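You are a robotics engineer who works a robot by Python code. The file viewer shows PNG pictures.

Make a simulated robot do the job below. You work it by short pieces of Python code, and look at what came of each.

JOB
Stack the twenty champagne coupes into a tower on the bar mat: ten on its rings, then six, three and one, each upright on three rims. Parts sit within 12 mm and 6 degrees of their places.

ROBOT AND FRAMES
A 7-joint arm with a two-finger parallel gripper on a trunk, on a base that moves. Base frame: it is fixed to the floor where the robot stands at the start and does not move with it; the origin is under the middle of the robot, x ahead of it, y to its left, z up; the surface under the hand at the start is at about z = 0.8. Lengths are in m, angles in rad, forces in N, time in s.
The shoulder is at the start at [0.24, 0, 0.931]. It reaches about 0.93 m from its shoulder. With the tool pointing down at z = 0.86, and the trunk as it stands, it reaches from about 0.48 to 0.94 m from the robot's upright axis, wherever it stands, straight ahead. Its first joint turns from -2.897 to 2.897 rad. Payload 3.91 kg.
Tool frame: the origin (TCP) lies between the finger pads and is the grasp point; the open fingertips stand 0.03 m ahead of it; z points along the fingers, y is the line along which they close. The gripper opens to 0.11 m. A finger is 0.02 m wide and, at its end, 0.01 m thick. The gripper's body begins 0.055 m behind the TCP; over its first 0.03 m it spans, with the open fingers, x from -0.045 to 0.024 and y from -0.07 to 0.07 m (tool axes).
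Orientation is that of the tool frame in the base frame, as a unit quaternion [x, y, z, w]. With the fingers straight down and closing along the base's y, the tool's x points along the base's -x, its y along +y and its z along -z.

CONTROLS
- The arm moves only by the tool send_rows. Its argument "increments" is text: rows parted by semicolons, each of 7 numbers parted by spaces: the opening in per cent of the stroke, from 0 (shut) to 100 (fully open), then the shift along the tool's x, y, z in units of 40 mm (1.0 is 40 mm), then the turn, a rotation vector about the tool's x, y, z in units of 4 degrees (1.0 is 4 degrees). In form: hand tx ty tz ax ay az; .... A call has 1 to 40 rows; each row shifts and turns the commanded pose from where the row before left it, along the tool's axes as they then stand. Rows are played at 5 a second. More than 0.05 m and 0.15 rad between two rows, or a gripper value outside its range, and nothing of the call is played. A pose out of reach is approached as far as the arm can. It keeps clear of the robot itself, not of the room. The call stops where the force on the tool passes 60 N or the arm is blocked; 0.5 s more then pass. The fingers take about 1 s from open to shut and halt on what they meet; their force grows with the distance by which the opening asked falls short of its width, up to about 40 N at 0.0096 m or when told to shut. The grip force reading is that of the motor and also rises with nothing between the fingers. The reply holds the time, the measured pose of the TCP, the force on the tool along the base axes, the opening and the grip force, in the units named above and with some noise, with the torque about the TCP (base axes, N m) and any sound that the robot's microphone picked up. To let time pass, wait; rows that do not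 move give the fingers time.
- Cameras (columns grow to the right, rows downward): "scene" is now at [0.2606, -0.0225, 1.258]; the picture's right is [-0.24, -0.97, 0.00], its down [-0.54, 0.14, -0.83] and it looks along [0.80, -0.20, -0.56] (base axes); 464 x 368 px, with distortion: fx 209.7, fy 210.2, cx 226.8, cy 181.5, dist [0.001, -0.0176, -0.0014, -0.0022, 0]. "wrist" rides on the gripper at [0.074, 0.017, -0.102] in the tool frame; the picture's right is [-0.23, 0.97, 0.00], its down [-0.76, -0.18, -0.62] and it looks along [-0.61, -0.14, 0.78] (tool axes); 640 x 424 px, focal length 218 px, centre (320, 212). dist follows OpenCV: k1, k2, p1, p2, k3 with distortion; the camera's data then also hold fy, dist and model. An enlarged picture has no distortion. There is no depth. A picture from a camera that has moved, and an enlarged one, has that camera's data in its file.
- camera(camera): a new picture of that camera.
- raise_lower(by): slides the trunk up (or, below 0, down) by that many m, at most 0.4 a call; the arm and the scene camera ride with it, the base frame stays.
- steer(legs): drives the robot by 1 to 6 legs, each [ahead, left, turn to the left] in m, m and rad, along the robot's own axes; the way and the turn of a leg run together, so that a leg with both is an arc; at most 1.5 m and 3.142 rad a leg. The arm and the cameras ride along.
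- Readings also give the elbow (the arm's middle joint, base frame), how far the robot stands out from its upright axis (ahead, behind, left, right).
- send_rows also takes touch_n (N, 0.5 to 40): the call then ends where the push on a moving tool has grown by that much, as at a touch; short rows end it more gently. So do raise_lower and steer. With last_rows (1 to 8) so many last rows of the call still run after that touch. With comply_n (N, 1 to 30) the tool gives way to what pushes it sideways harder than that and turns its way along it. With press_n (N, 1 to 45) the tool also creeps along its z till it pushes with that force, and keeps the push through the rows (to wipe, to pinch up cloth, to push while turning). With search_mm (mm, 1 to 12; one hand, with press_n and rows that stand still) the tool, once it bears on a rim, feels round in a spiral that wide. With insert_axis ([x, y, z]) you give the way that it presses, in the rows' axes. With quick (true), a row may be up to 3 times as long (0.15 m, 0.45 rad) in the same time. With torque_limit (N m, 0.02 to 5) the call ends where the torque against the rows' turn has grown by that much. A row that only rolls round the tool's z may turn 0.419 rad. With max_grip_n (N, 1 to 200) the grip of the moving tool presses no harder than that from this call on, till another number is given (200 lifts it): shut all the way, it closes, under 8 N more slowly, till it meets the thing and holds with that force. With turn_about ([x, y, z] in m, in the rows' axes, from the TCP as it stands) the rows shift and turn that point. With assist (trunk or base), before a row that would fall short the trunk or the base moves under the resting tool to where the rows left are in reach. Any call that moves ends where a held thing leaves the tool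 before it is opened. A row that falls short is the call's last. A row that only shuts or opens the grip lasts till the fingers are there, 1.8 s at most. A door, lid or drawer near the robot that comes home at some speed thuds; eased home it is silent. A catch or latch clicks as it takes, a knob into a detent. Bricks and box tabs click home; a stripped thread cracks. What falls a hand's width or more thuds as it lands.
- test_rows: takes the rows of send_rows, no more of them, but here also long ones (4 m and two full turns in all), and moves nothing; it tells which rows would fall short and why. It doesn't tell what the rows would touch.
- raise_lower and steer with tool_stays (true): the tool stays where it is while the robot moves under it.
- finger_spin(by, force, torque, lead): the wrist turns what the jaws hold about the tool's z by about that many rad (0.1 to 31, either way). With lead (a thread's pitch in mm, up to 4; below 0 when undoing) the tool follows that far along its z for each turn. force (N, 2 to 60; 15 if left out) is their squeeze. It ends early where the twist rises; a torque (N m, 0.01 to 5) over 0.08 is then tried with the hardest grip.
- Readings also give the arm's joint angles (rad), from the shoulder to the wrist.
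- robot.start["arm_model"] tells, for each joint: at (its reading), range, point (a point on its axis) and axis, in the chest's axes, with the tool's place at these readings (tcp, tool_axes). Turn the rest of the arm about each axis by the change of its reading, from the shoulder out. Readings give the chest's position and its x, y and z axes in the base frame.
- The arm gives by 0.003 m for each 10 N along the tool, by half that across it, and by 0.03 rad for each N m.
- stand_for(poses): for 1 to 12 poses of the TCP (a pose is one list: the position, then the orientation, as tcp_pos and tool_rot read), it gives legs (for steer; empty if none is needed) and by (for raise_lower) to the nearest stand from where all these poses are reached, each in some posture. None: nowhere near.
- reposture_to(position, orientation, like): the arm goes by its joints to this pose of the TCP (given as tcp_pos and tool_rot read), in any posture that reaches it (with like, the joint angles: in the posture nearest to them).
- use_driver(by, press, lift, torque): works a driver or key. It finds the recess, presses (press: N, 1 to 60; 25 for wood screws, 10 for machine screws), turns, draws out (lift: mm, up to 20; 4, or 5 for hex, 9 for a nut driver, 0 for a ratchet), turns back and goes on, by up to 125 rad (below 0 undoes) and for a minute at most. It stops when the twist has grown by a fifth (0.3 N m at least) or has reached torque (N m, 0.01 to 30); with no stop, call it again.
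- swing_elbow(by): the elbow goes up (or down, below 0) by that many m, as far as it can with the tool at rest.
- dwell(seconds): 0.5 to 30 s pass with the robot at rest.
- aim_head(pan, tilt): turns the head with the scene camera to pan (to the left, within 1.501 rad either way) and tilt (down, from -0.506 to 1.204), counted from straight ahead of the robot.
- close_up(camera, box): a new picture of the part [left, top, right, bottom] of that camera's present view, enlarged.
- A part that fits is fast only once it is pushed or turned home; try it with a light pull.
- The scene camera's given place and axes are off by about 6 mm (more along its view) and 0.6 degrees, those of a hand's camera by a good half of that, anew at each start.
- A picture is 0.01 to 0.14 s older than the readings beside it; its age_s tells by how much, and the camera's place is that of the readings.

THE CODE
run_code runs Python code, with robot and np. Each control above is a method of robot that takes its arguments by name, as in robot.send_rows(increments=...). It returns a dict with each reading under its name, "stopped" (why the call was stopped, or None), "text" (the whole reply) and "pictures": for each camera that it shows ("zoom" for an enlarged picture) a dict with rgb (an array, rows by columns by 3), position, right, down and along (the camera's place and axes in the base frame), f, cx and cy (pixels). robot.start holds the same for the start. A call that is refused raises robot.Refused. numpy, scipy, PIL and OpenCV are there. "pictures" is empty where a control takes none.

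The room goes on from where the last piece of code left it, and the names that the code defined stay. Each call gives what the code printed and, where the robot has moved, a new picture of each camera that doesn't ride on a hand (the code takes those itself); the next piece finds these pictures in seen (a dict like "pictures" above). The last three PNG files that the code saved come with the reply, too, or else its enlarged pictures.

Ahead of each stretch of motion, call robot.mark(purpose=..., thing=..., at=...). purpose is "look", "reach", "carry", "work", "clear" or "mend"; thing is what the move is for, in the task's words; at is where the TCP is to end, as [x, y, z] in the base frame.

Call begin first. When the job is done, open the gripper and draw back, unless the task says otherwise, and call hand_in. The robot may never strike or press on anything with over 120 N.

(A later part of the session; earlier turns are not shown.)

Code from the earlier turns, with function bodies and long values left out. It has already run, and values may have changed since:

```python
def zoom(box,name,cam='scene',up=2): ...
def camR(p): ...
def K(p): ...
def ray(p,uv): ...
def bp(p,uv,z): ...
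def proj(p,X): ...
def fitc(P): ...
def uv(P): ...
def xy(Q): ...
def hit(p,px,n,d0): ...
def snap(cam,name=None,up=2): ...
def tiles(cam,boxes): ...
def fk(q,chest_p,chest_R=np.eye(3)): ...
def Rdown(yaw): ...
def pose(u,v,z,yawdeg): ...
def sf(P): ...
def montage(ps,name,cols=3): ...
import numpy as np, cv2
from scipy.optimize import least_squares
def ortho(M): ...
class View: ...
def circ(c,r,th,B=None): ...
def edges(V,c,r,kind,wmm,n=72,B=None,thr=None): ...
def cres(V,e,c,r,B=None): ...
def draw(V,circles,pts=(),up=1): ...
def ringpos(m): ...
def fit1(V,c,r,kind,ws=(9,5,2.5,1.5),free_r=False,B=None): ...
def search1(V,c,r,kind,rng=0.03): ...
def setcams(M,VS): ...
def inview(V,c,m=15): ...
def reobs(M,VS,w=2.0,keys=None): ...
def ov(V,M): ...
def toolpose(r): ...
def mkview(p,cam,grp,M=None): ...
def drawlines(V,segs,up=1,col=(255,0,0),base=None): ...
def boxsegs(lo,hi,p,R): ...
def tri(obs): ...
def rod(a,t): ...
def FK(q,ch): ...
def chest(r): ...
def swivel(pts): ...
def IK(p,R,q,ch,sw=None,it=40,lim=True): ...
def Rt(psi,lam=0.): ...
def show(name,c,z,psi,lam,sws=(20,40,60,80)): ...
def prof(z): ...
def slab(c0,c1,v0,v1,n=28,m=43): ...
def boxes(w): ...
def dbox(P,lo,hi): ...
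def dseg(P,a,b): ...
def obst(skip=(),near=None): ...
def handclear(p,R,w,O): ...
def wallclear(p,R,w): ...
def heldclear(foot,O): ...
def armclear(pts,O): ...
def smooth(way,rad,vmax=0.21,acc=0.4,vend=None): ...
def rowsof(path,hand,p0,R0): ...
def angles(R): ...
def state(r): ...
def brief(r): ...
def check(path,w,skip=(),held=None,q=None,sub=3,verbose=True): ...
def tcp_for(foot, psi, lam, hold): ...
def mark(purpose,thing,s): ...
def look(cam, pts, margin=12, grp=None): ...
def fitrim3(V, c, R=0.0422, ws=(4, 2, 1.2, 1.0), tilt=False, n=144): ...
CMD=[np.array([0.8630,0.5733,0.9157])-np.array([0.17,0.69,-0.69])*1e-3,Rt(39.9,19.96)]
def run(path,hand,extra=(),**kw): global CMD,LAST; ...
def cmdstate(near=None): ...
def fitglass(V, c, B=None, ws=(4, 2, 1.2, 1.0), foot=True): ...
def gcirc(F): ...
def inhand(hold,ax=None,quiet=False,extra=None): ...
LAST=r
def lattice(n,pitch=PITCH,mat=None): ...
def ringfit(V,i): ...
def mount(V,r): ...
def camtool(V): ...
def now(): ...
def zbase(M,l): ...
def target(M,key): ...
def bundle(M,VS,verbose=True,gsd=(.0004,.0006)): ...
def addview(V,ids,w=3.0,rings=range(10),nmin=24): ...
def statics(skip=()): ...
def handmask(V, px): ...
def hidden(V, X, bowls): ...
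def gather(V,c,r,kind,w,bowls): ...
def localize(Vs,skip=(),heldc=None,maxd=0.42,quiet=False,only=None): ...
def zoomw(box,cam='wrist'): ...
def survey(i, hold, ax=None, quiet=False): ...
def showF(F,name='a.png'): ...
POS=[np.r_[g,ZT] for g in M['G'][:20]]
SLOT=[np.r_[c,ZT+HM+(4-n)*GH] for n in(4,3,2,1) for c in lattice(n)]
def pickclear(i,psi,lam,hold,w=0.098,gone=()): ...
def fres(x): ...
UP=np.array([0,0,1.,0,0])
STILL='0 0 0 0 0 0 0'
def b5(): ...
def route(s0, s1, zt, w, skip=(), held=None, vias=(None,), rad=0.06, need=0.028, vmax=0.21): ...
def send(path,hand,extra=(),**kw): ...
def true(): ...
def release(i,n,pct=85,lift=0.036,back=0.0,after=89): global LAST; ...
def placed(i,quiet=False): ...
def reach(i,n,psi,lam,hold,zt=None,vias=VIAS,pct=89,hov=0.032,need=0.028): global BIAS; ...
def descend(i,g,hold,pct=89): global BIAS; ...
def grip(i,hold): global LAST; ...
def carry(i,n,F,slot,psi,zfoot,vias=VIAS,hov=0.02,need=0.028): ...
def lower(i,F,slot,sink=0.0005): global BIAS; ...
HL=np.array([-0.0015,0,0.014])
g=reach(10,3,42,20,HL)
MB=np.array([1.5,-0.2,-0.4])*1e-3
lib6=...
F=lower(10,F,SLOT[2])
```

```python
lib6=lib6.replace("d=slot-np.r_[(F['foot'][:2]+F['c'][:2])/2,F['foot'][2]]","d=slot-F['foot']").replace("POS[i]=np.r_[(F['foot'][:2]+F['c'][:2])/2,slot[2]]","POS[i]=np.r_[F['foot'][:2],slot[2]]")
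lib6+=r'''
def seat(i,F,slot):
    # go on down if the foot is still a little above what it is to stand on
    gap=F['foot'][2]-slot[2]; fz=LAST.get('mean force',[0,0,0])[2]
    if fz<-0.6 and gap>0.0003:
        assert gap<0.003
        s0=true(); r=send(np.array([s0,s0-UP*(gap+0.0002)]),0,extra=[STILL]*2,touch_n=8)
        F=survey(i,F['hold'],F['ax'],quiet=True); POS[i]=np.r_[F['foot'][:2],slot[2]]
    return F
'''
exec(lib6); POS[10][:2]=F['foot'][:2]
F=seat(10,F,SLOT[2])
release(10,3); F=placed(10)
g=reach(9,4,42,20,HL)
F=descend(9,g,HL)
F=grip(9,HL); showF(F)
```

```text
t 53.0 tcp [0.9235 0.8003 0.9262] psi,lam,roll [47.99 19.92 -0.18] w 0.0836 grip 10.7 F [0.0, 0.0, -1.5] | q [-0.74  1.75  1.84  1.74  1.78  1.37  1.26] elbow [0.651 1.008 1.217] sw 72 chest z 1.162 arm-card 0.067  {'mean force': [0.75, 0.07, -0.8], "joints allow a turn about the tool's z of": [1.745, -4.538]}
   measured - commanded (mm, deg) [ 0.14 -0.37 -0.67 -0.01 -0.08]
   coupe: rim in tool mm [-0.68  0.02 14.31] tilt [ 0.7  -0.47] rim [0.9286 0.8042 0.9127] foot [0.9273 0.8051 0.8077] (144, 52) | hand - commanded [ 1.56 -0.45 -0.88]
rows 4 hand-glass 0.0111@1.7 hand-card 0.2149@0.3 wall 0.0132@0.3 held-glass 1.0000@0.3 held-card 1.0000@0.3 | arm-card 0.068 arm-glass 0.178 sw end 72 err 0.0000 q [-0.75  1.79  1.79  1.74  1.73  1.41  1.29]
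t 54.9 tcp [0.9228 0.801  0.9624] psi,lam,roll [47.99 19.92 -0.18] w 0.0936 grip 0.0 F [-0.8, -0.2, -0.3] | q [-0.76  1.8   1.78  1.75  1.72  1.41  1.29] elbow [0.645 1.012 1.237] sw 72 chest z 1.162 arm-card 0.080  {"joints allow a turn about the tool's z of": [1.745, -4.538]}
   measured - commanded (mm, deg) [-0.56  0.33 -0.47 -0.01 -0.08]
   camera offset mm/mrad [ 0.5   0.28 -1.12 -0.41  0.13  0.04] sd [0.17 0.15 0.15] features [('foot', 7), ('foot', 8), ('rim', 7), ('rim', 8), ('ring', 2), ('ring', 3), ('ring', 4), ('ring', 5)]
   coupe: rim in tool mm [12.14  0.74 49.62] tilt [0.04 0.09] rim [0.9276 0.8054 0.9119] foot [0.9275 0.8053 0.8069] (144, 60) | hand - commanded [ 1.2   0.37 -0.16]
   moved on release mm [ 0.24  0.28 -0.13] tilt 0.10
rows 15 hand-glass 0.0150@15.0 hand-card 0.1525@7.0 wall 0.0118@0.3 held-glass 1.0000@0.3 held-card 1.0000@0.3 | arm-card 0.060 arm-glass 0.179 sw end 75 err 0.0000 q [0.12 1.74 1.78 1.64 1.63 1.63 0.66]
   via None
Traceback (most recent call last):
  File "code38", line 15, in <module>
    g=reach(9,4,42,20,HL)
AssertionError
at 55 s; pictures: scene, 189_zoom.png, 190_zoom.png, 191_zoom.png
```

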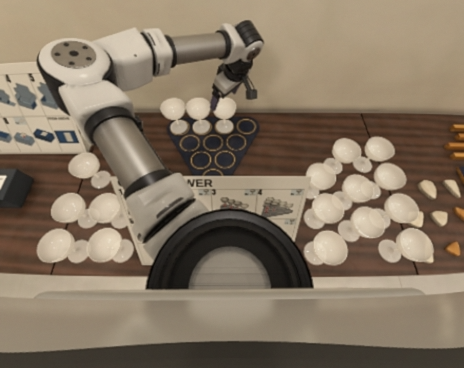

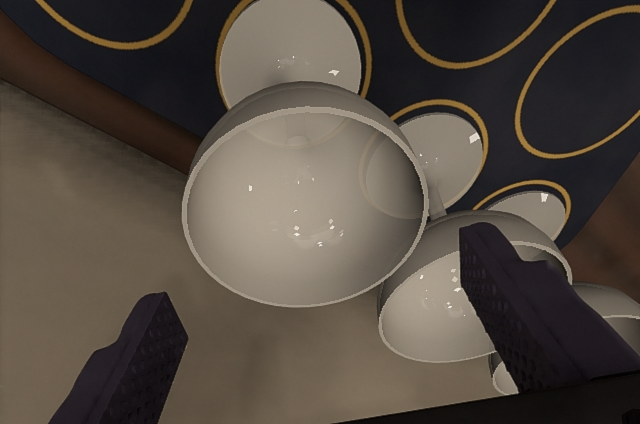

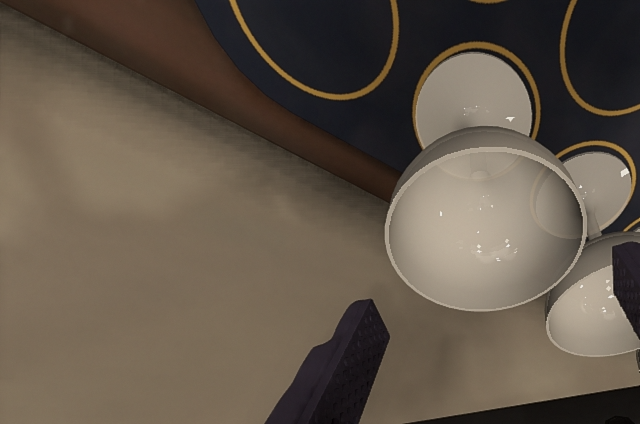

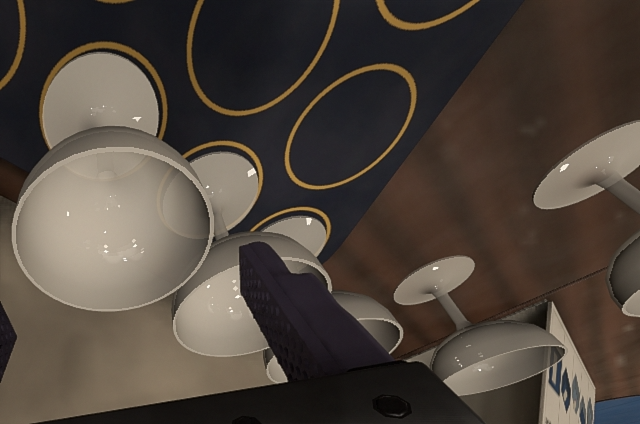

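```python
lib6=lib6.replace("res[:,3].min()>0.012","res[:,3].min()>0.008"); exec(lib6)
g=reach(9,4,42,20,HL)
F=descend(9,g,HL)
F=grip(9,HL)
F=carry(9,4,F,SLOT[3],48,0.86)
F=lower(9,F,SLOT[3]); showF(F,'b.png')
```

```text
rows 15 hand-glass 0.0150@15.0 hand-card 0.1525@7.0 wall 0.0118@0.3 held-glass 1.0000@0.3 held-card 1.0000@0.3 | arm-card 0.060 arm-glass 0.179 sw end 75 err 0.0000 q [0.12 1.74 1.78 1.64 1.63 1.63 0.66]
   via None
t 58.3 tcp [0.7386 0.4129 0.9514] psi,lam,roll [42.08 20.17 -0.06] w 0.0974 grip 0.1 F [0.3, -0.9, -0.8] | q [0.12 1.75 1.78 1.65 1.62 1.62 0.65] elbow [0.713 0.717 1.218] sw 74 chest z 1.161 arm-card 0.061  {"joints allow a turn about the tool's z of": [2.269, -3.665]}
   measured - commanded (mm, deg) [-1.46 -0.37 -0.83  0.08  0.17]
   camera offset mm/mrad [ 0.75  0.72 -0.05  0.29  0.02 -0.06] sd [0.18 0.18 0.15] features [('foot', 6), ('foot', 11), ('rim', 6), ('rim', 11)]
   coupe: rim in tool mm [10.64 -0.05 45.6 ] tilt [-0.08  0.04] rim [0.7464 0.4173 0.9049] foot [0.7465 0.4173 0.7999] (141, 75) | hand - commanded [ 1.9   0.31 -0.92]
   coupe - estimate mm [ 0.21  0.15 -0.14]
rows 4 hand-glass 0.0068@3.3 hand-card 0.1880@4.0 wall 0.1979@0.3 held-glass 1.0000@0.3 held-card 1.0000@0.3 | arm-card 0.051 arm-glass 0.147 sw end 74 err 0.0000 q [0.13 1.7  1.83 1.64 1.67 1.59 0.64]
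t 59.3 tcp [0.7382 0.4128 0.9171] psi,lam,roll [42.08 20.17 -0.06] w 0.0974 grip 0.0 F [-0.3, -0.3, 1.2] | q [0.13 1.7  1.83 1.65 1.67 1.58 0.63] elbow [0.711 0.716 1.202] sw 74 chest z 1.161 arm-card 0.051  {"joints allow a turn about the tool's z of": [2.269, -3.665]}
   measured - commanded (mm, deg) [-1.6  -0.26 -1.28  0.08  0.17]
   coupe: rim in tool mm [-1.76 -0.93 13.52] tilt [0.01 0.11] rim [0.7463 0.4174 0.9049] foot [0.7463 0.4172 0.7999] (141, 72) | hand - commanded [ 1.15  0.78 -1.41]
   grip: width 0.0811 force 6.5 [-0.27, -0.18, 0.05] None
   coupe: rim in tool mm [-2.02  0.06 13.64] tilt [-0.02  0.19] rim [0.7458 0.4182 0.905 ] foot [0.7458 0.4178 0.8   ] (130, 73) | hand - commanded [ 1.02  0.66 -1.35]
rows 14 hand-glass 0.0135@14.0 hand-card 0.1766@7.7 wall 0.0170@13.3 held-glass 0.0094@14.0 held-card 0.0800@0.3 | arm-card 0.053 arm-glass 0.155 sw end 72 err 0.0000 q [-0.55  1.77  1.82  1.68  1.72  1.44  1.15]
   via None
t 64.2 tcp [0.9221 0.7103 0.9439] psi,lam,roll [47.82 20.04 -0.5 ] w 0.0811 grip 6.4 F [-0.2, 0.6, -0.7] | q [-0.56  1.76  1.81  1.69  1.74  1.44  1.14] elbow [0.684 0.954 1.221] sw 73 chest z 1.161 arm-card 0.065  {'mean force': [0.16, 0.3, -1.24], "joints allow a turn about the tool's z of": [1.745, -4.363]}
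   measured - commanded (mm, deg) [-0.9  -0.23 -0.89 -0.18  0.04]
   camera offset mm/mrad [ 1.05 -0.28 -1.11 -0.76 -0.3  -0.51] sd [0.16 0.14 0.18] features [('foot', 7), ('foot', 8), ('foot', 10), ('rim', 7), ('rim', 10), ('ring', 3), ('ring', 4), ('ring', 5), ('ring', 6), ('ring', 7)]
   coupe: rim in tool mm [-2.02  0.07 13.68] tilt [-0.12  0.52] rim [0.9285 0.7153 0.9319] foot [0.9287 0.7144 0.8269] (115, 73) | hand - commanded [ 0.97  0.02 -0.71]
rows 6 hand-glass 0.0108@2.0 hand-card 0.2141@6.0 wall 0.0174@4.3 held-glass 0.0048@6.0 held-card 0.0800@0.3 | arm-card 0.059 arm-glass 0.173 sw end 73 err 0.0000 q [-0.55  1.73  1.84  1.68  1.76  1.43  1.14]
t 66.0 tcp [0.9217 0.7106 0.9232] psi,lam,roll [47.86 20.05 -0.27] w 0.0811 grip 6.5 F [0.1, -0.3, 2.0] | q [-0.55  1.74  1.84  1.69  1.76  1.42  1.13] elbow [0.684 0.952 1.211] sw 73 chest z 1.161 arm-card 0.059  {'mean force': [-0.54, -0.35, 2.55], "joints allow a turn about the tool's z of": [1.745, -4.363]}
   measured - commanded (mm, deg) [-1.42 -1.18 -1.49 -0.14  0.05]
   camera offset mm/mrad [ 0.35  0.33 -1.03 -0.08  0.15 -0.77] sd [0.15 0.13 0.18] features [('foot', 7), ('foot', 8), ('foot', 10), ('rim', 10), ('ring', 3), ('ring', 4), ('ring', 5), ('ring', 6), ('ring', 7)]
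   coupe: rim in tool mm [-2.04  0.06 13.73] tilt [-0.11  0.39] rim [0.9287 0.7161 0.9121] foot [0.9289 0.7153 0.8071] (127, 72) | hand - commanded [ 1.03 -0.53 -0.36]
   set down: off its slot mm [-0.21 -0.15] foot z 0.8071 mean force [-0.54, -0.35, 2.55]
at 66 s; pictures: scene, b.png
```

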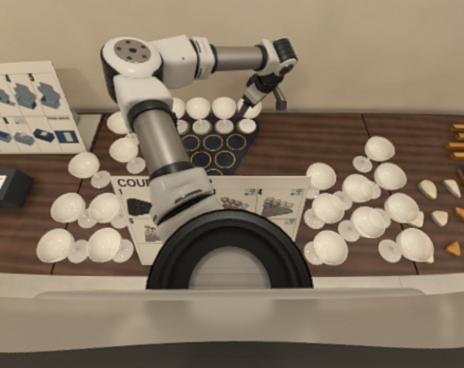

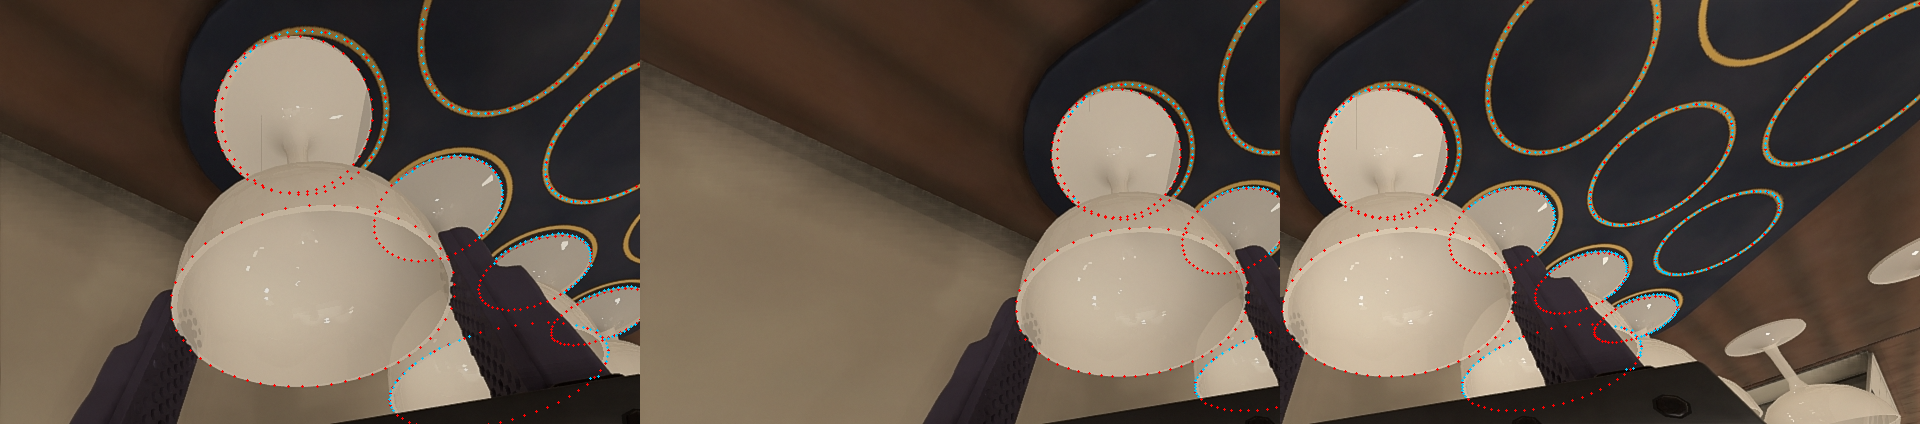

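```python
lib6=lib6.replace("0.081<r['width']","0.079<r['width']")
lib6=lib6.replace("    tr=robot.test_rows(increments=';'.join(rowsof(path-b5(),0,*CMD)))","    vl=np.linalg.norm(np.diff(path[:,:2],axis=0),axis=1)/0.2; mg=np.minimum(res[:,1],res[:,4])-0.08*np.repeat(vl,3); print('   margin at speed %.4f'%mg.min()); assert mg.min()>0.003\n    tr=robot.test_rows(increments=';'.join(rowsof(path-b5(),0,*CMD)))"); exec(lib6)
HV=np.array([-0.001,0,0.015]); HT=np.array([-0.005,0,0.015])
release(9,4); F=placed(9); BIAS=MB.copy()
g=reach(6,5,30,0,HV)
F=descend(6,g,HV)
F=grip(6,HV); showF(F)
```

```text
rows 4 hand-glass 0.0103@1.7 hand-card 0.2143@0.3 wall 0.0138@0.3 held-glass 1.0000@0.3 held-card 1.0000@0.3 | arm-card 0.060 arm-glass 0.177 sw end 73 err 0.0000 q [-0.56  1.78  1.79  1.68  1.71  1.47  1.17]
t 67.8 tcp [0.9229 0.7105 0.9582] psi,lam,roll [47.84 20.16 -0.39] w 0.0932 grip 0.0 F [0.3, 0.0, 0.5] | q [-0.56  1.78  1.79  1.7   1.71  1.46  1.16] elbow [0.68  0.955 1.231] sw 73 chest z 1.161 arm-card 0.070  {"joints allow a turn about the tool's z of": [1.745, -4.363]}
   measured - commanded (mm, deg) [-0.22 -1.25 -2.49 -0.16  0.16]
   camera offset mm/mrad [ 0.8   0.83 -1.37 -1.04 -0.78 -1.07] sd [0.17 0.13 0.15] features [('foot', 7), ('foot', 8), ('foot', 10), ('rim', 7), ('rim', 10), ('ring', 3), ('ring', 4), ('ring', 5), ('ring', 6), ('ring', 7)]
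   coupe: rim in tool mm [10.8  -1.03 46.42] tilt [0.09 0.05] rim [0.9292 0.7156 0.9118] foot [0.9291 0.7155 0.8068] (142, 74) | hand - commanded [ 1.11  0.5  -1.63]
   moved on release mm [ 0.29  0.17 -0.24] tilt 0.10
rows 13 hand-glass 0.0184@13.0 hand-card 0.0552@13.0 wall 0.0122@0.3 held-glass 1.0000@0.3 held-card 1.0000@0.3 | arm-card 0.054 arm-glass 0.192 sw end 81 err 0.0000 q [-0.31  1.7   1.65  2.16  1.5   1.43  0.78]
   via None
t 70.7 tcp [0.65   0.5187 0.9502] psi,lam,roll [30.05  0.24 -0.08] w 0.0981 grip 0.1 F [-0.2, -0.3, 0.0] | q [-0.31  1.71  1.66  2.17  1.51  1.42  0.77] elbow [0.713 0.87  1.208] sw 81 chest z 1.161 arm-card 0.055  {"joints allow a turn about the tool's z of": [2.094, -3.84]}
   measured - commanded (mm, deg) [-2.6  -0.18 -2.2   0.05  0.24]
   camera offset mm/mrad [ 1.29 -0.25 -0.04  0.23  0.14 -0.48] sd [0.15 0.15 0.19] features [('foot', 5), ('foot', 11), ('foot', 12), ('rim', 1), ('rim', 5), ('rim', 11)]
   coupe: rim in tool mm [-1.88 -0.61 45.77] tilt [0.04 0.01] rim [0.6551 0.5194 0.905 ] foot [0.655  0.5193 0.8   ] (137, 86) | hand - commanded [ 0.38  0.13 -1.68]
   coupe - estimate mm [ 0.1   0.13 -0.05]
rows 4 hand-glass 0.0067@2.0 hand-card 0.0526@4.0 wall 0.2755@3.3 held-glass 1.0000@0.3 held-card 1.0000@0.3 | arm-card 0.046 arm-glass 0.164 sw end 81 err 0.0000 q [-0.3   1.67  1.72  2.15  1.57  1.39  0.77]
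t 72.0 tcp [0.6524 0.5175 0.9204] psi,lam,roll [30.07  0.14 -0.21] w 0.0981 grip 0.1 F [0.5, -0.2, 0.0] | q [-0.3   1.67  1.72  2.16  1.58  1.38  0.76] elbow [0.717 0.869 1.19 ] sw 81 chest z 1.161 arm-card 0.046  {"joints allow a turn about the tool's z of": [2.094, -3.665]}
   measured - commanded (mm, deg) [-0.71 -1.53 -1.23  0.07  0.14]
   coupe: rim in tool mm [-0.14  0.82 15.05] tilt [-0.09 -0.03] rim [0.6553 0.5192 0.9048] foot [0.6555 0.5192 0.7998] (138, 89) | hand - commanded [ 2.45 -0.61 -1.82]
   grip: width 0.0835 force 11.8 [-0.03, -0.05, -0.01] None
   coupe: rim in tool mm [-0.08 -0.01 14.83] tilt [ 0.04 -0.34] rim [0.6557 0.5185 0.9049] foot [0.6556 0.5191 0.7999] (139, 88) | hand - commanded [ 2.42 -0.51 -1.91]
at 74 s; pictures: scene, a.png
```

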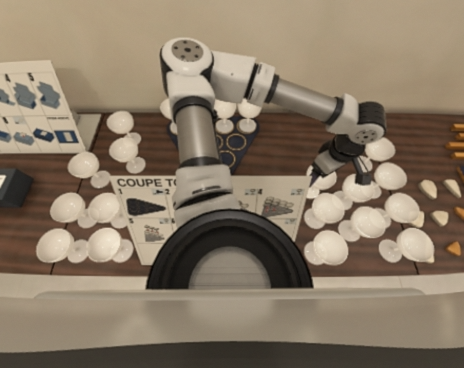

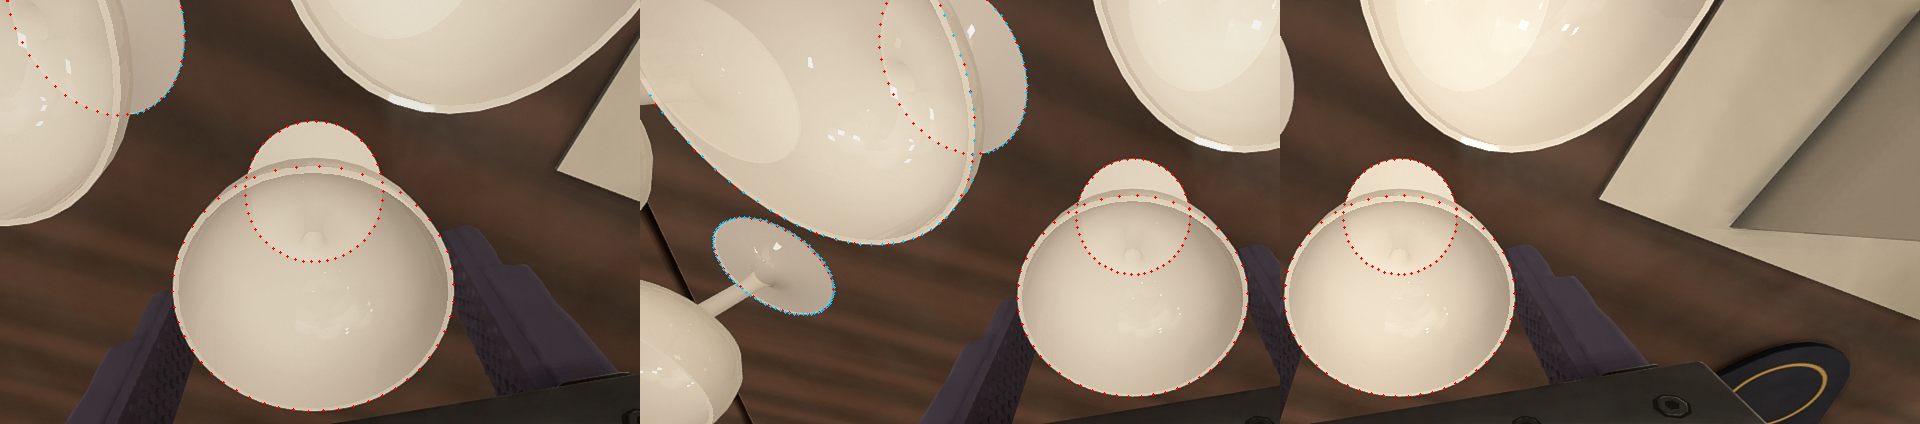

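```python
BIAS=MB.copy()
F=carry(6,5,F,SLOT[4],10,0.87)
F=lower(6,F,SLOT[4]); showF(F,'b.png')
```

```text
rows 18 hand-glass 0.0184@18.0 hand-card 0.0533@6.0 wall 0.0944@17.0 held-glass 0.0082@18.0 held-card 0.0749@0.3 | arm-card 0.049 arm-glass 0.176 sw end 86 err 0.0000 q [-1.18  1.62  1.63  1.79  1.54  1.5   2.36]
   via (0.72, 0.56)
   margin at speed 0.0082
t 77.7 tcp [0.8471 0.9371 0.9445] psi,lam,roll [10.2   0.11  0.03] w 0.0834 grip 10.9 F [-0.3, 0.9, -2.0] | q [-1.18  1.64  1.65  1.8   1.53  1.48  2.35] elbow [0.531 1.117 1.179] sw 84 chest z 1.161 arm-card 0.056  {'mean force': [0.44, -0.02, -1.45], "joints allow a turn about the tool's z of": [0.524, -5.411]}
   measured - commanded (mm, deg) [-0.05 -1.38 -2.73  0.2   0.11]
   camera offset mm/mrad [ 0.72  1.04 -1.28 -0.41  0.34  0.4 ] sd [0.15 0.14 0.09] features [('foot', 9), ('foot', 10), ('foot', 17), ('foot', 18), ('rim', 8), ('rim', 9), ('rim', 10), ('rim', 17), ('ring', 4), ('ring', 5), ('ring', 6), ('ring', 7), ('ring', 8)]
   coupe: rim in tool mm [-0.12 -0.   14.94] tilt [ 0.22 -0.57] rim [0.849  0.9374 0.9303] foot [0.8486 0.9384 0.8253] (140, 88) | hand - commanded [ 1.76 -1.07 -1.95]
rows 6 hand-glass 0.0175@4.0 hand-card 0.1568@6.0 wall 0.0940@4.0 held-glass 0.0038@6.0 held-card 0.0800@0.3 | arm-card 0.046 arm-glass 0.164 sw end 85 err 0.0000 q [-1.17  1.61  1.68  1.79  1.56  1.46  2.35]
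t 79.5 tcp [0.8478 0.9364 0.9265] psi,lam,roll [10.2   0.11  0.03] w 0.0834 grip 10.8 F [0.4, -1.1, -1.5] | q [-1.18  1.61  1.67  1.79  1.55  1.46  2.35] elbow [0.538 1.116 1.171] sw 84 chest z 1.161 arm-card 0.047  {'mean force': [-0.06, -0.29, -0.72], "joints allow a turn about the tool's z of": [0.524, -5.236]}
   measured - commanded (mm, deg) [ 0.34 -1.4  -2.21  0.2   0.11]
   camera offset mm/mrad [-0.44 -1.25 -0.94  0.25  0.83 -0.62] sd [0.14 0.14 0.08] features [('foot', 9), ('foot', 10), ('foot', 17), ('foot', 18), ('rim', 7), ('rim', 8), ('rim', 9), ('rim', 10), ('rim', 17), ('ring', 4), ('ring', 5), ('ring', 6), ('ring', 7), ('ring', 8)]
   coupe: rim in tool mm [-0.13 -0.01 14.94] tilt [ 0.21 -0.56] rim [0.8501 0.9371 0.912 ] foot [0.8497 0.9381 0.807 ] (137, 89) | hand - commanded [ 2.6  -0.72 -1.75]
   set down: off its slot mm [ 0.93 -0.13] foot z 0.807 mean force [-0.06, -0.29, -0.72]
at 80 s; pictures: scene, b.png
```

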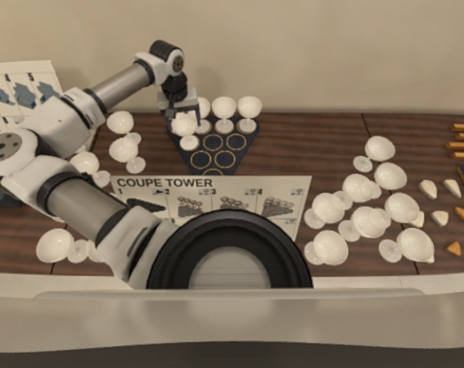

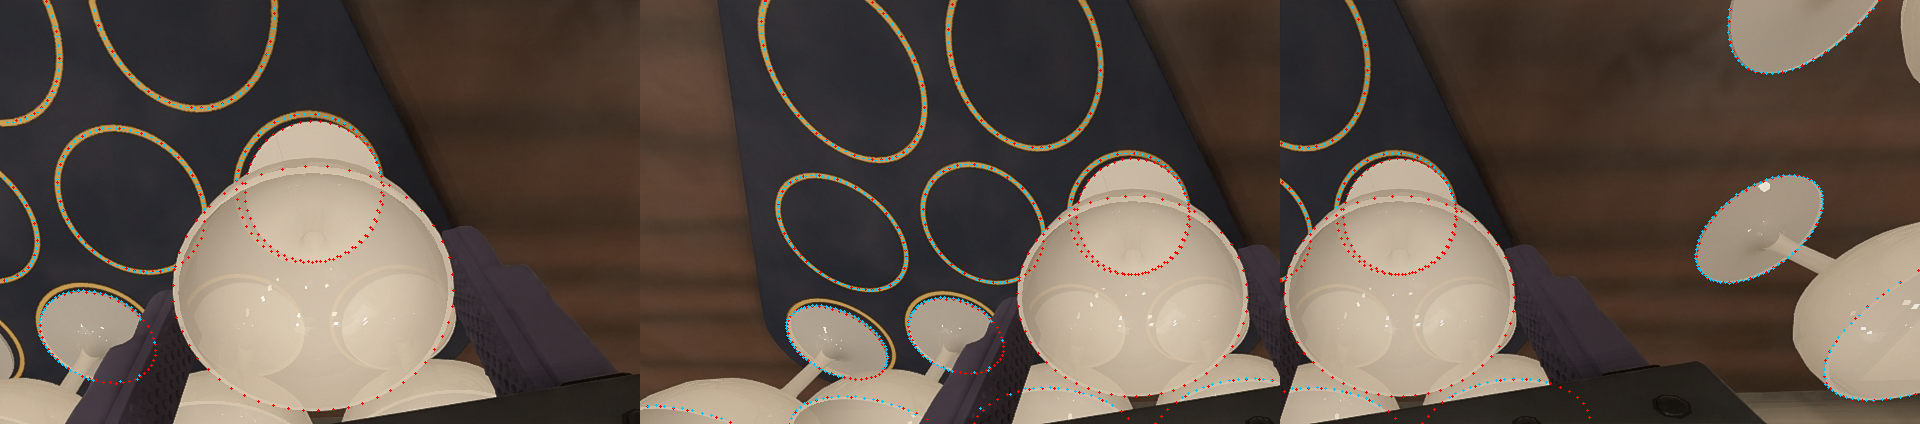

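```python
release(6,5); F=placed(6); BIAS=MB.copy()
def placeclear(i,slot,psi,lam,hold,w):
    t=tcp_for(slot,psi,lam,hold); O=obst((i,),near=slot)
    return handclear(t[:3],Rt(psi,lam),w,O),heldclear(slot,O)
for sh in (0,0.0012):
    sl=SLOT[5]+sh*np.array([-.866,-.5,0])
    for psi in (28,30,31,32,34):
        print(sh,psi,np.round(np.array([placeclear(11,sl,psi,0,HT,w) for w in(0.083,0.0902)]).ravel()*1e3,1))
```

```text
rows 4 hand-glass 0.0175@0.3 hand-card 0.1571@0.3 wall 0.0940@0.3 held-glass 1.0000@0.3 held-card 1.0000@0.3 | arm-card 0.049 arm-glass 0.169 sw end 84 err 0.0000 q [-1.18  1.66  1.62  1.79  1.5   1.5   2.36]
t 81.3 tcp [0.8497 0.9361 0.9624] psi,lam,roll [10.2   0.11  0.03] w 0.0937 grip 0.0 F [0.6, 0.6, 0.7] | q [-1.18  1.65  1.61  1.79  1.51  1.52  2.35] elbow [0.535 1.113 1.186] sw 85 chest z 1.161 arm-card 0.064  {"joints allow a turn about the tool's z of": [0.524, -5.411]}
   measured - commanded (mm, deg) [ 2.32 -1.68 -2.31  0.2   0.11]
   camera offset mm/mrad [-0.26  0.5  -1.32 -0.21  0.32 -0.63] sd [0.14 0.12 0.08] features [('foot', 7), ('foot', 8), ('foot', 9), ('foot', 10), ('foot', 17), ('foot', 18), ('rim', 7), ('rim', 8), ('rim', 9), ('rim', 10), ('rim', 17), ('ring', 4), ('ring', 5), ('ring', 6), ('ring', 7), ('ring', 8)]
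   coupe: rim in tool mm [ 0.75  1.61 51.12] tilt [0.09 0.04] rim [0.8498 0.9383 0.9117] foot [0.8497 0.9382 0.8067] (137, 85) | hand - commanded [ 3.45 -0.87 -1.91]
   moved on release mm [ 0.06  0.13 -0.34] tilt 0.09
0 28 [3.5 5.  1.5 5. ]
0 30 [5.1 5.  3.3 5. ]
0 31 [4.4 5.  2.7 5. ]
0 32 [3.9 5.  2.2 5. ]
0 34 [2.3 5.  0.3 5. ]
0.0012 28 [4.5 5.6 2.6 5.6]
0.0012 30 [6.  5.6 4.3 5.6]
0.0012 31 [5.4 5.6 3.6 5.6]
0.0012 32 [4.7 5.6 2.9 5.6]
0.0012 34 [3.4 5.6 1.5 5.6]
at 81 s; pictures: scene, 249_zoom.png, 250_zoom.png, 251_zoom.png
```

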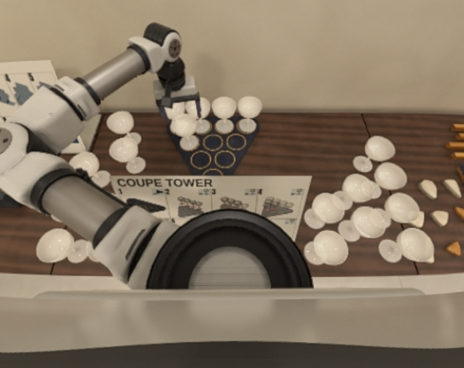

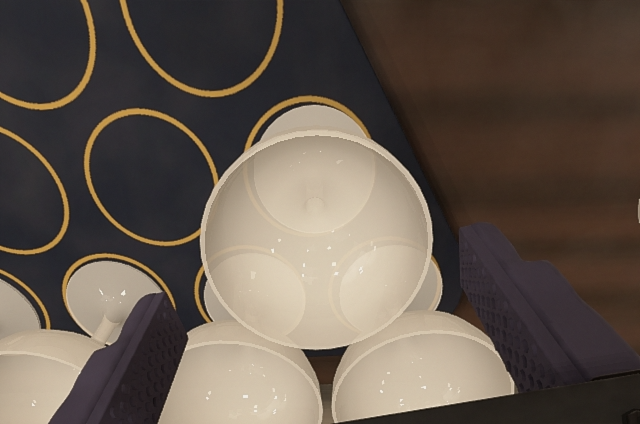

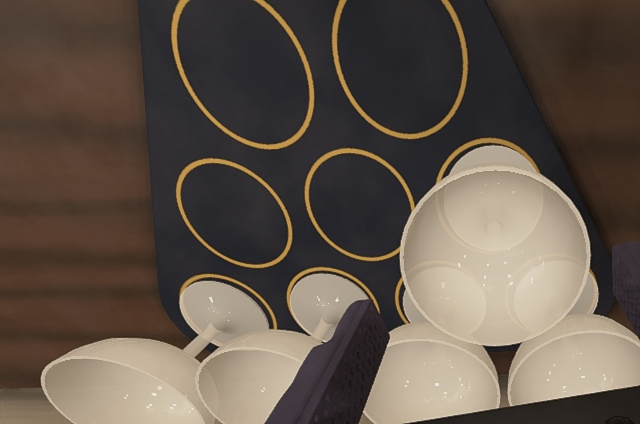

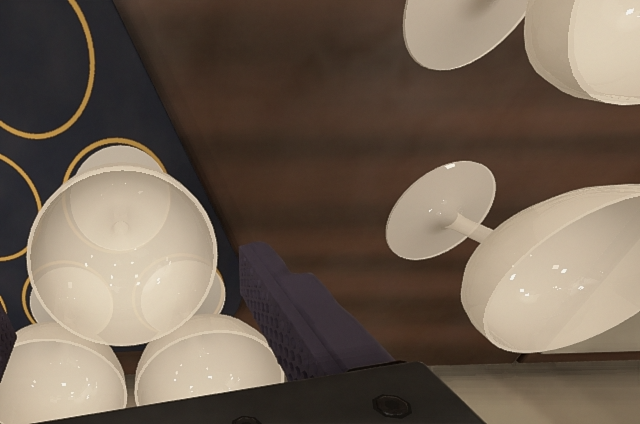

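```python
MBL=np.array([1.4,-0.1,-0.6])*1e-3; MBV=np.array([2.3,-0.5,-1.5])*1e-3; MB=MBV.copy(); BIAS=MB.copy()
HT=np.array([-0.0045,0,0.015])
g=reach(11,6,38,0,HT)
F=descend(11,g,HT)
F=grip(11,HT); BIAS=MB.copy()
sl=SLOT[5]+0.0012*np.array([-.866,-.5,0])
F=carry(11,6,F,sl,30,0.87,hov=0.022); showF(F)
```

```text
rows 20 hand-glass 0.0184@20.0 hand-card 0.1127@10.0 wall 0.0934@0.3 held-glass 1.0000@0.3 held-card 1.0000@0.3 | arm-card 0.041 arm-glass 0.194 sw end 83 err 0.0000 q [0.28 1.64 1.67 1.26 1.47 1.49 0.95]
   via None
t 85.7 tcp [0.7453 0.3046 0.9527] psi,lam,roll [37.78 -0.11 -0.12] w 0.0975 grip 0.0 F [0.2, 0.4, -0.1] | q [0.28 1.63 1.67 1.26 1.48 1.49 0.94] elbow [0.7   0.665 1.183] sw 83 chest z 1.164 arm-card 0.043  {"joints allow a turn about the tool's z of": [1.92, -4.014]}
   measured - commanded (mm, deg) [-0.98 -1.34 -0.8  -0.22 -0.11]
   camera offset mm/mrad [-0.04  0.54 -0.42  0.04 -0.26 -0.21] sd [0.17 0.24 0.35] features [('foot', 5), ('rim', 5), ('rim', 12)]
   coupe: rim in tool mm [-5.95 -0.13 47.78] tilt [0.05 0.06] rim [0.7525 0.3083 0.9046] foot [0.7525 0.3082 0.7996] (139, 90) | hand - commanded [ 1.44 -0.99 -1.16]
   coupe - estimate mm [ 0.38  0.01 -0.43]
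rows 4 hand-glass 0.0069@2.0 hand-card 0.2828@4.0 wall 0.1766@3.3 held-glass 1.0000@0.3 held-card 1.0000@0.3 | arm-card 0.033 arm-glass 0.163 sw end 83 err 0.0000 q [0.29 1.59 1.7  1.24 1.51 1.45 0.95]
t 86.9 tcp [0.7483 0.3059 0.9201] psi,lam,roll [37.78 -0.1  -0.24] w 0.0975 grip 0.0 F [1.2, -0.1, -0.2] | q [0.28 1.59 1.7  1.26 1.51 1.44 0.95] elbow [0.699 0.662 1.164] sw 83 chest z 1.164 arm-card 0.034  {"joints allow a turn about the tool's z of": [1.92, -4.014]}
   measured - commanded (mm, deg) [ 1.2  -0.61 -0.62 -0.22 -0.1 ]
   coupe: rim in tool mm [-3.66 -0.94 15.16] tilt [0.02 0.04] rim [0.7525 0.3085 0.9045] foot [0.7525 0.3084 0.7995] (139, 89) | hand - commanded [ 1.95  0.58 -1.08]
   grip: width 0.0824 force 10.6 [-0.2, 0.13, 0.04] None
   coupe: rim in tool mm [-3.8   0.09 14.87] tilt [-0.02  0.12] rim [0.7521 0.3091 0.9045] foot [0.7522 0.3089 0.7995] (137, 92) | hand - commanded [ 2.07  0.26 -1.39]
rows 19 hand-glass 0.0084@19.0 hand-card 0.1250@10.7 wall 0.0871@18.0 held-glass 0.0098@19.0 held-card 0.0800@0.3 | arm-card 0.036 arm-glass 0.174 sw end 84 err 0.0000 q [-1.03  1.64  1.65  1.87  1.53  1.48  1.78]
   via None
   margin at speed 0.0084
t 93.0 tcp [0.8437 0.846  0.9502] psi,lam,roll [29.83  0.05 -0.34] w 0.0824 grip 9.8 F [0.5, 0.4, -1.2] | q [-1.04  1.65  1.64  1.88  1.52  1.48  1.78] elbow [0.577 1.09  1.185] sw 84 chest z 1.161 arm-card 0.051  {'mean force': [0.18, -0.06, -1.58], "joints allow a turn about the tool's z of": [1.222, -4.712]}
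   measured - commanded (mm, deg) [ 0.43 -0.69 -0.17 -0.17  0.05]
   camera offset mm/mrad [-1.5  -0.64 -1.26 -0.61  0.83 -0.16] sd [0.14 0.14 0.1 ] features [('foot', 6), ('foot', 9), ('foot', 10), ('foot', 18), ('rim', 6), ('rim', 9), ('rim', 10), ('ring', 5), ('ring', 6), ('ring', 7), ('ring', 8)]
   coupe: rim in tool mm [-3.84  0.06 15.02] tilt [-0.1   0.03] rim [0.8487 0.8483 0.9341] foot [0.8488 0.8482 0.8291] (137, 88) | hand - commanded [ 2.12 -0.24 -1.18]
at 93 s; pictures: scene, a.png
```

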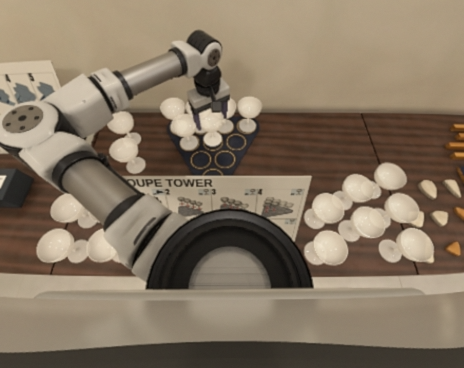

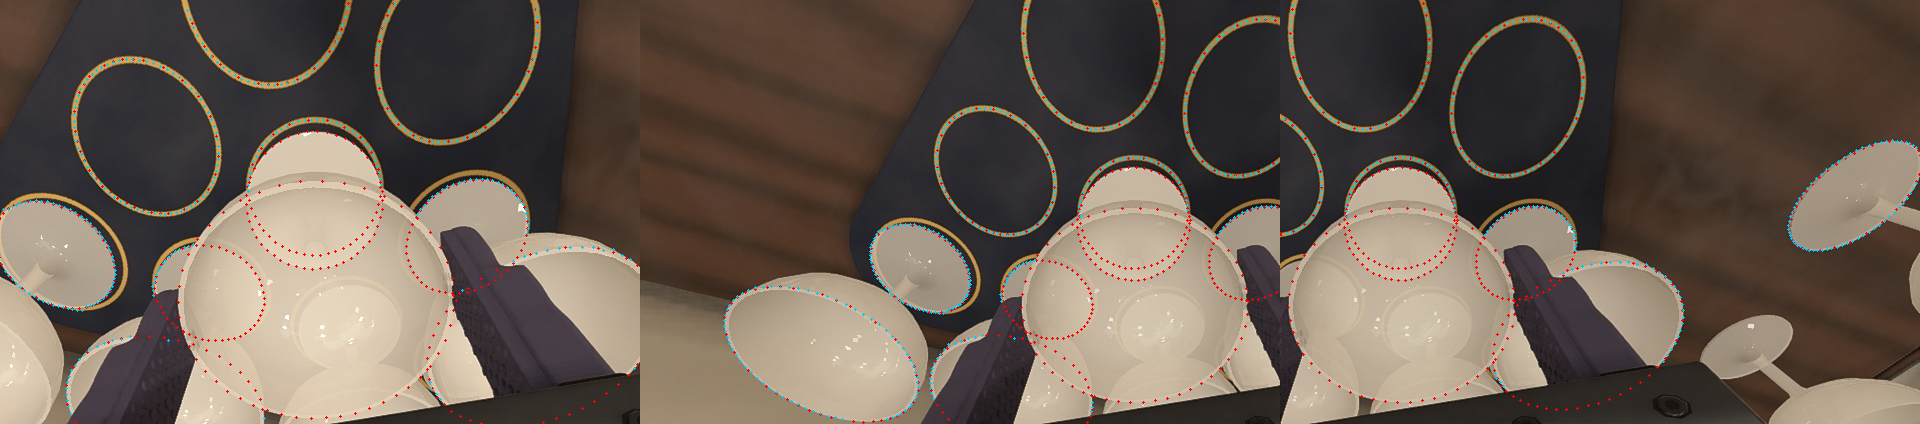

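```python
F=lower(11,F,sl); showF(F,'b.png')
print('finger clearance when opened',handclear(F['tcp'],Rt(*true()[3:]),0.0902,obst((11,))))
```

```text
rows 7 hand-glass 0.0048@4.0 hand-card 0.1520@7.0 wall 0.0872@0.3 held-glass 0.0058@7.0 held-card 0.0800@0.3 | arm-card 0.040 arm-glass 0.165 sw end 84 err 0.0000 q [-1.03  1.62  1.68  1.87  1.56  1.45  1.78]
t 95.0 tcp [0.8439 0.8462 0.9266] psi,lam,roll [29.83  0.03 -0.23] w 0.0824 grip 9.9 F [-0.2, 0.4, -0.7] | q [-1.04  1.59  1.67  1.87  1.58  1.46  1.78] elbow [0.578 1.09  1.168] sw 86 chest z 1.166 arm-card 0.035  {'mean force': [-0.26, -0.1, -1.22], "joints allow a turn about the tool's z of": [1.222, -4.712]}
   measured - commanded (mm, deg) [ 0.74 -0.53 -1.47 -0.17  0.03]
   camera offset mm/mrad [-0.35 -0.75  0.03  0.03  0.55 -0.49] sd [0.13 0.13 0.09] features [('foot', 6), ('foot', 8), ('foot', 9), ('foot', 10), ('foot', 17), ('foot', 18), ('rim', 6), ('rim', 9), ('rim', 10), ('ring', 5), ('ring', 6), ('ring', 7), ('ring', 8)]
   coupe: rim in tool mm [-3.87  0.06 15.07] tilt [-0.21 -0.12] rim [0.8489 0.8478 0.9118] foot [0.8493 0.848  0.8068] (137, 83) | hand - commanded [ 2.38 -0.83 -1.2 ]
   set down: off its slot mm [ 0.42 -0.14] foot z 0.8068 mean force [-0.26, -0.1, -1.22]
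finger clearance when opened 0.003360170006589532
at 95 s; pictures: scene, b.png
```

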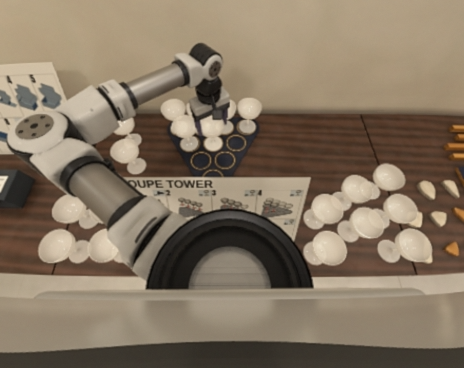

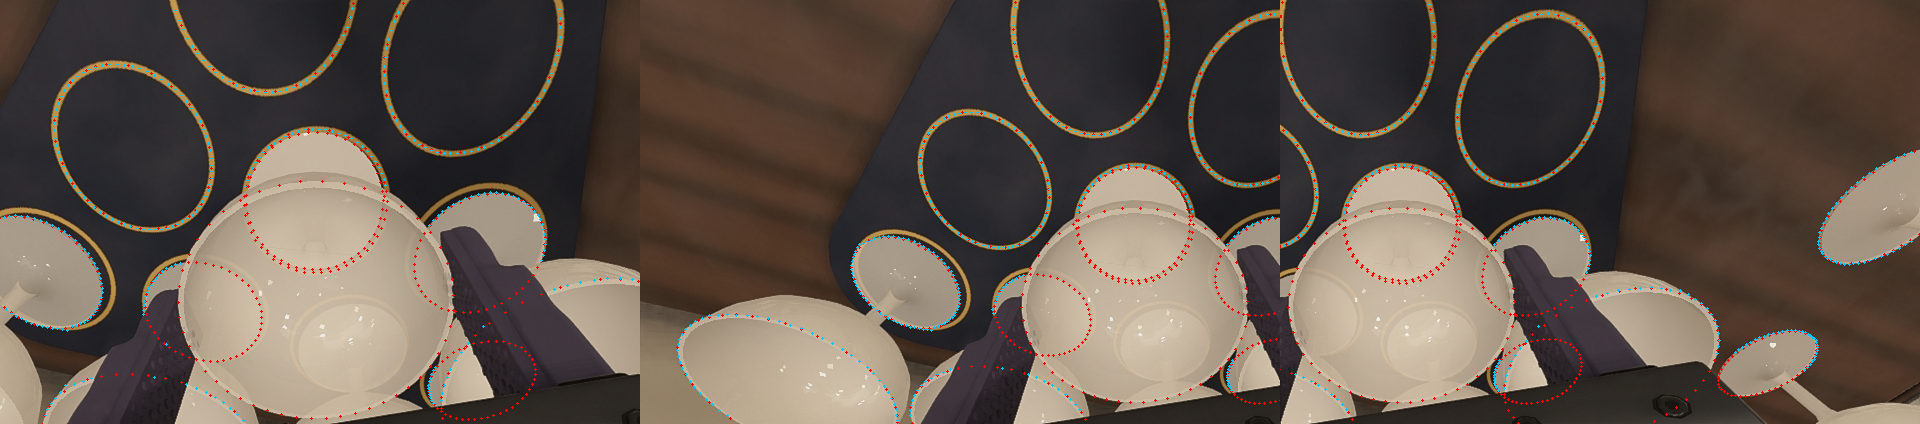

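```python
def audit(F,ids):
    # each neighbour on its own, in the localised pictures
    out=[]
    for j in ids:
        if j not in range(20): continue
        E=[(V,e,c,r) for V,e,c,r,k in F['E'] if k[1]==j and k[0]!='ring']
        if not E: continue
        s=least_squares(lambda x:np.r_[np.concatenate([cres(V,e,c+np.r_[x*1e-3,0],r) for V,e,c,r in E]),x*0.05],[0,0],loss='cauchy',f_scale=0.4)
        out.append('%d:%s(%d)'%(j,np.round(s.x,1),(np.abs(s.fun)<0.5).sum()))
    print('   neighbours mm',' '.join(out))
BIAS=F['tcp']-CMD[0]
release(11,6,pct=82,back=0.004); F=placed(11); audit(F,(8,7,10,9,6)); BIAS=MB.copy()
g=reach(12,7,35,0,HT)
F=descend(12,g,HT)
F=grip(12,HT); BIAS=MB.copy()
for sh in (0.001,0.002):
    sl=SLOT[6]+sh*np.array([-.866,-.5,0])
    for psi in (29,30,31,32):
        print(sh,psi,np.round(np.array([placeclear(12,sl,psi,0,F['hold'],w) for w in(0.083,0.0902)]).ravel()*1e3,1))
```

```text
rows 4 hand-glass 0.0035@0.3 hand-card 0.1523@0.3 wall 0.0861@0.3 held-glass 1.0000@0.3 held-card 1.0000@0.3 | arm-card 0.038 arm-glass 0.170 sw end 85 err 0.0000 q [-1.04  1.64  1.61  1.88  1.52  1.51  1.77]
t 96.6 tcp [0.8393 0.8423 0.9631] psi,lam,roll [29.83  0.16 -0.33] w 0.0902 grip 0.0 F [-0.9, 0.9, -0.2] | q [-1.04  1.64  1.62  1.89  1.52  1.5   1.77] elbow [0.576 1.091 1.188] sw 85 chest z 1.166 arm-card 0.053  {"joints allow a turn about the tool's z of": [1.222, -4.887]}
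   measured - commanded (mm, deg) [-0.39 -2.42 -0.97 -0.17  0.16]
   camera offset mm/mrad [-0.93  0.36 -0.43 -1.23  1.12  0.52] sd [0.14 0.12 0.08] features [('foot', 6), ('foot', 8), ('foot', 9), ('foot', 10), ('foot', 18), ('rim', 6), ('rim', 7), ('rim', 9), ('rim', 10), ('rim', 17), ('ring', 5), ('ring', 6), ('ring', 7), ('ring', 8)]
   coupe: rim in tool mm [-7.98  0.51 51.1 ] tilt [-0.03 -0.  ] rim [0.8491 0.8479 0.9116] foot [0.8492 0.8479 0.8066] (137, 92) | hand - commanded [ 2.65 -1.03 -1.28]
   moved on release mm [-0.13 -0.15 -0.4 ] tilt 0.03
   neighbours mm 8:[-1.  -0.5](32) 7:[-0.1 -0.2](75) 10:[-0.  -0.1](101) 9:[-0.3 -0.1](206) 6:[-0.2 -0.1](166)
rows 18 hand-glass 0.0184@18.0 hand-card 0.0800@7.7 wall 0.0877@0.3 held-glass 1.0000@0.3 held-card 1.0000@0.3 | arm-card 0.045 arm-glass 0.195 sw end 84 err 0.0000 q [0.28 1.63 1.66 1.53 1.5  1.49 0.72]
   via None
t 100.9 tcp [0.6467 0.3063 0.9525] psi,lam,roll [35.13  0.11  0.01] w 0.098 grip 0.1 F [-0.1, 0.5, -0.3] | q [0.28 1.65 1.66 1.54 1.49 1.48 0.72] elbow [0.7   0.662 1.19 ] sw 83 chest z 1.163 arm-card 0.046  {"joints allow a turn about the tool's z of": [2.269, -3.665]}
   measured - commanded (mm, deg) [ 0.39 -1.07 -1.    0.13  0.11]
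   camera offset mm/mrad [ 0.25 -0.12 -0.18  0.13 -0.12  0.35] sd [0.16 0.18 0.21] features [('foot', 1), ('foot', 2), ('foot', 5), ('rim', 1), ('rim', 2), ('rim', 4), ('rim', 5)]
   coupe: rim in tool mm [-4.77 -0.36 47.86] tilt [0.01 0.02] rim [0.6525 0.3096 0.9046] foot [0.6525 0.3096 0.7996] (136, 86) | hand - commanded [ 2.04 -0.28 -1.1 ]
   coupe - estimate mm [ 0.22  0.13 -0.44]
rows 4 hand-glass 0.0069@3.3 hand-card 0.2421@4.0 wall 0.2781@3.0 held-glass 1.0000@0.3 held-card 1.0000@0.3 | arm-card 0.036 arm-glass 0.163 sw end 83 err 0.0000 q [0.28 1.61 1.71 1.53 1.53 1.44 0.72]
t 102.1 tcp [0.6456 0.3063 0.9188] psi,lam,roll [35.02  0.11  0.01] w 0.098 grip 0.1 F [0.6, -0.6, -0.4] | q [0.28 1.61 1.71 1.53 1.53 1.44 0.72] elbow [0.698 0.659 1.171] sw 83 chest z 1.163 arm-card 0.036  {"joints allow a turn about the tool's z of": [2.269, -3.665]}
   measured - commanded (mm, deg) [-1.04 -1.04 -1.84  0.02  0.11]
   coupe: rim in tool mm [-4.67  0.14 13.87] tilt [ 0.03 -0.04] rim [0.6526 0.3096 0.9046] foot [0.6525 0.3097 0.7996] (132, 90) | hand - commanded [ 2.18 -0.52 -2.17]
   grip: width 0.083 force 10.4 [0.01, 0.11, 0.2] None
   coupe: rim in tool mm [-4.59  0.01 13.89] tilt [ 0.02 -0.01] rim [0.6526 0.3096 0.9046] foot [0.6525 0.3096 0.7996] (133, 90) | hand - commanded [ 2.16 -0.43 -2.13]
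0.001 29 [3.1 5.1 1.1 5.1]
0.001 30 [3.8 5.1 2.  5.1]
0.001 31 [4.6 5.1 2.9 5.1]
0.001 32 [4.9 5.1 3.1 5.1]
0.002 29 [4.  5.6 2.  5.6]
0.002 30 [4.7 5.6 2.9 5.6]
0.002 31 [5.6 5.6 3.9 5.6]
0.002 32 [5.6 5.6 3.8 5.6]
at 104 s; pictures: scene, 294_zoom.png, 295_zoom.png, 296_zoom.png
```

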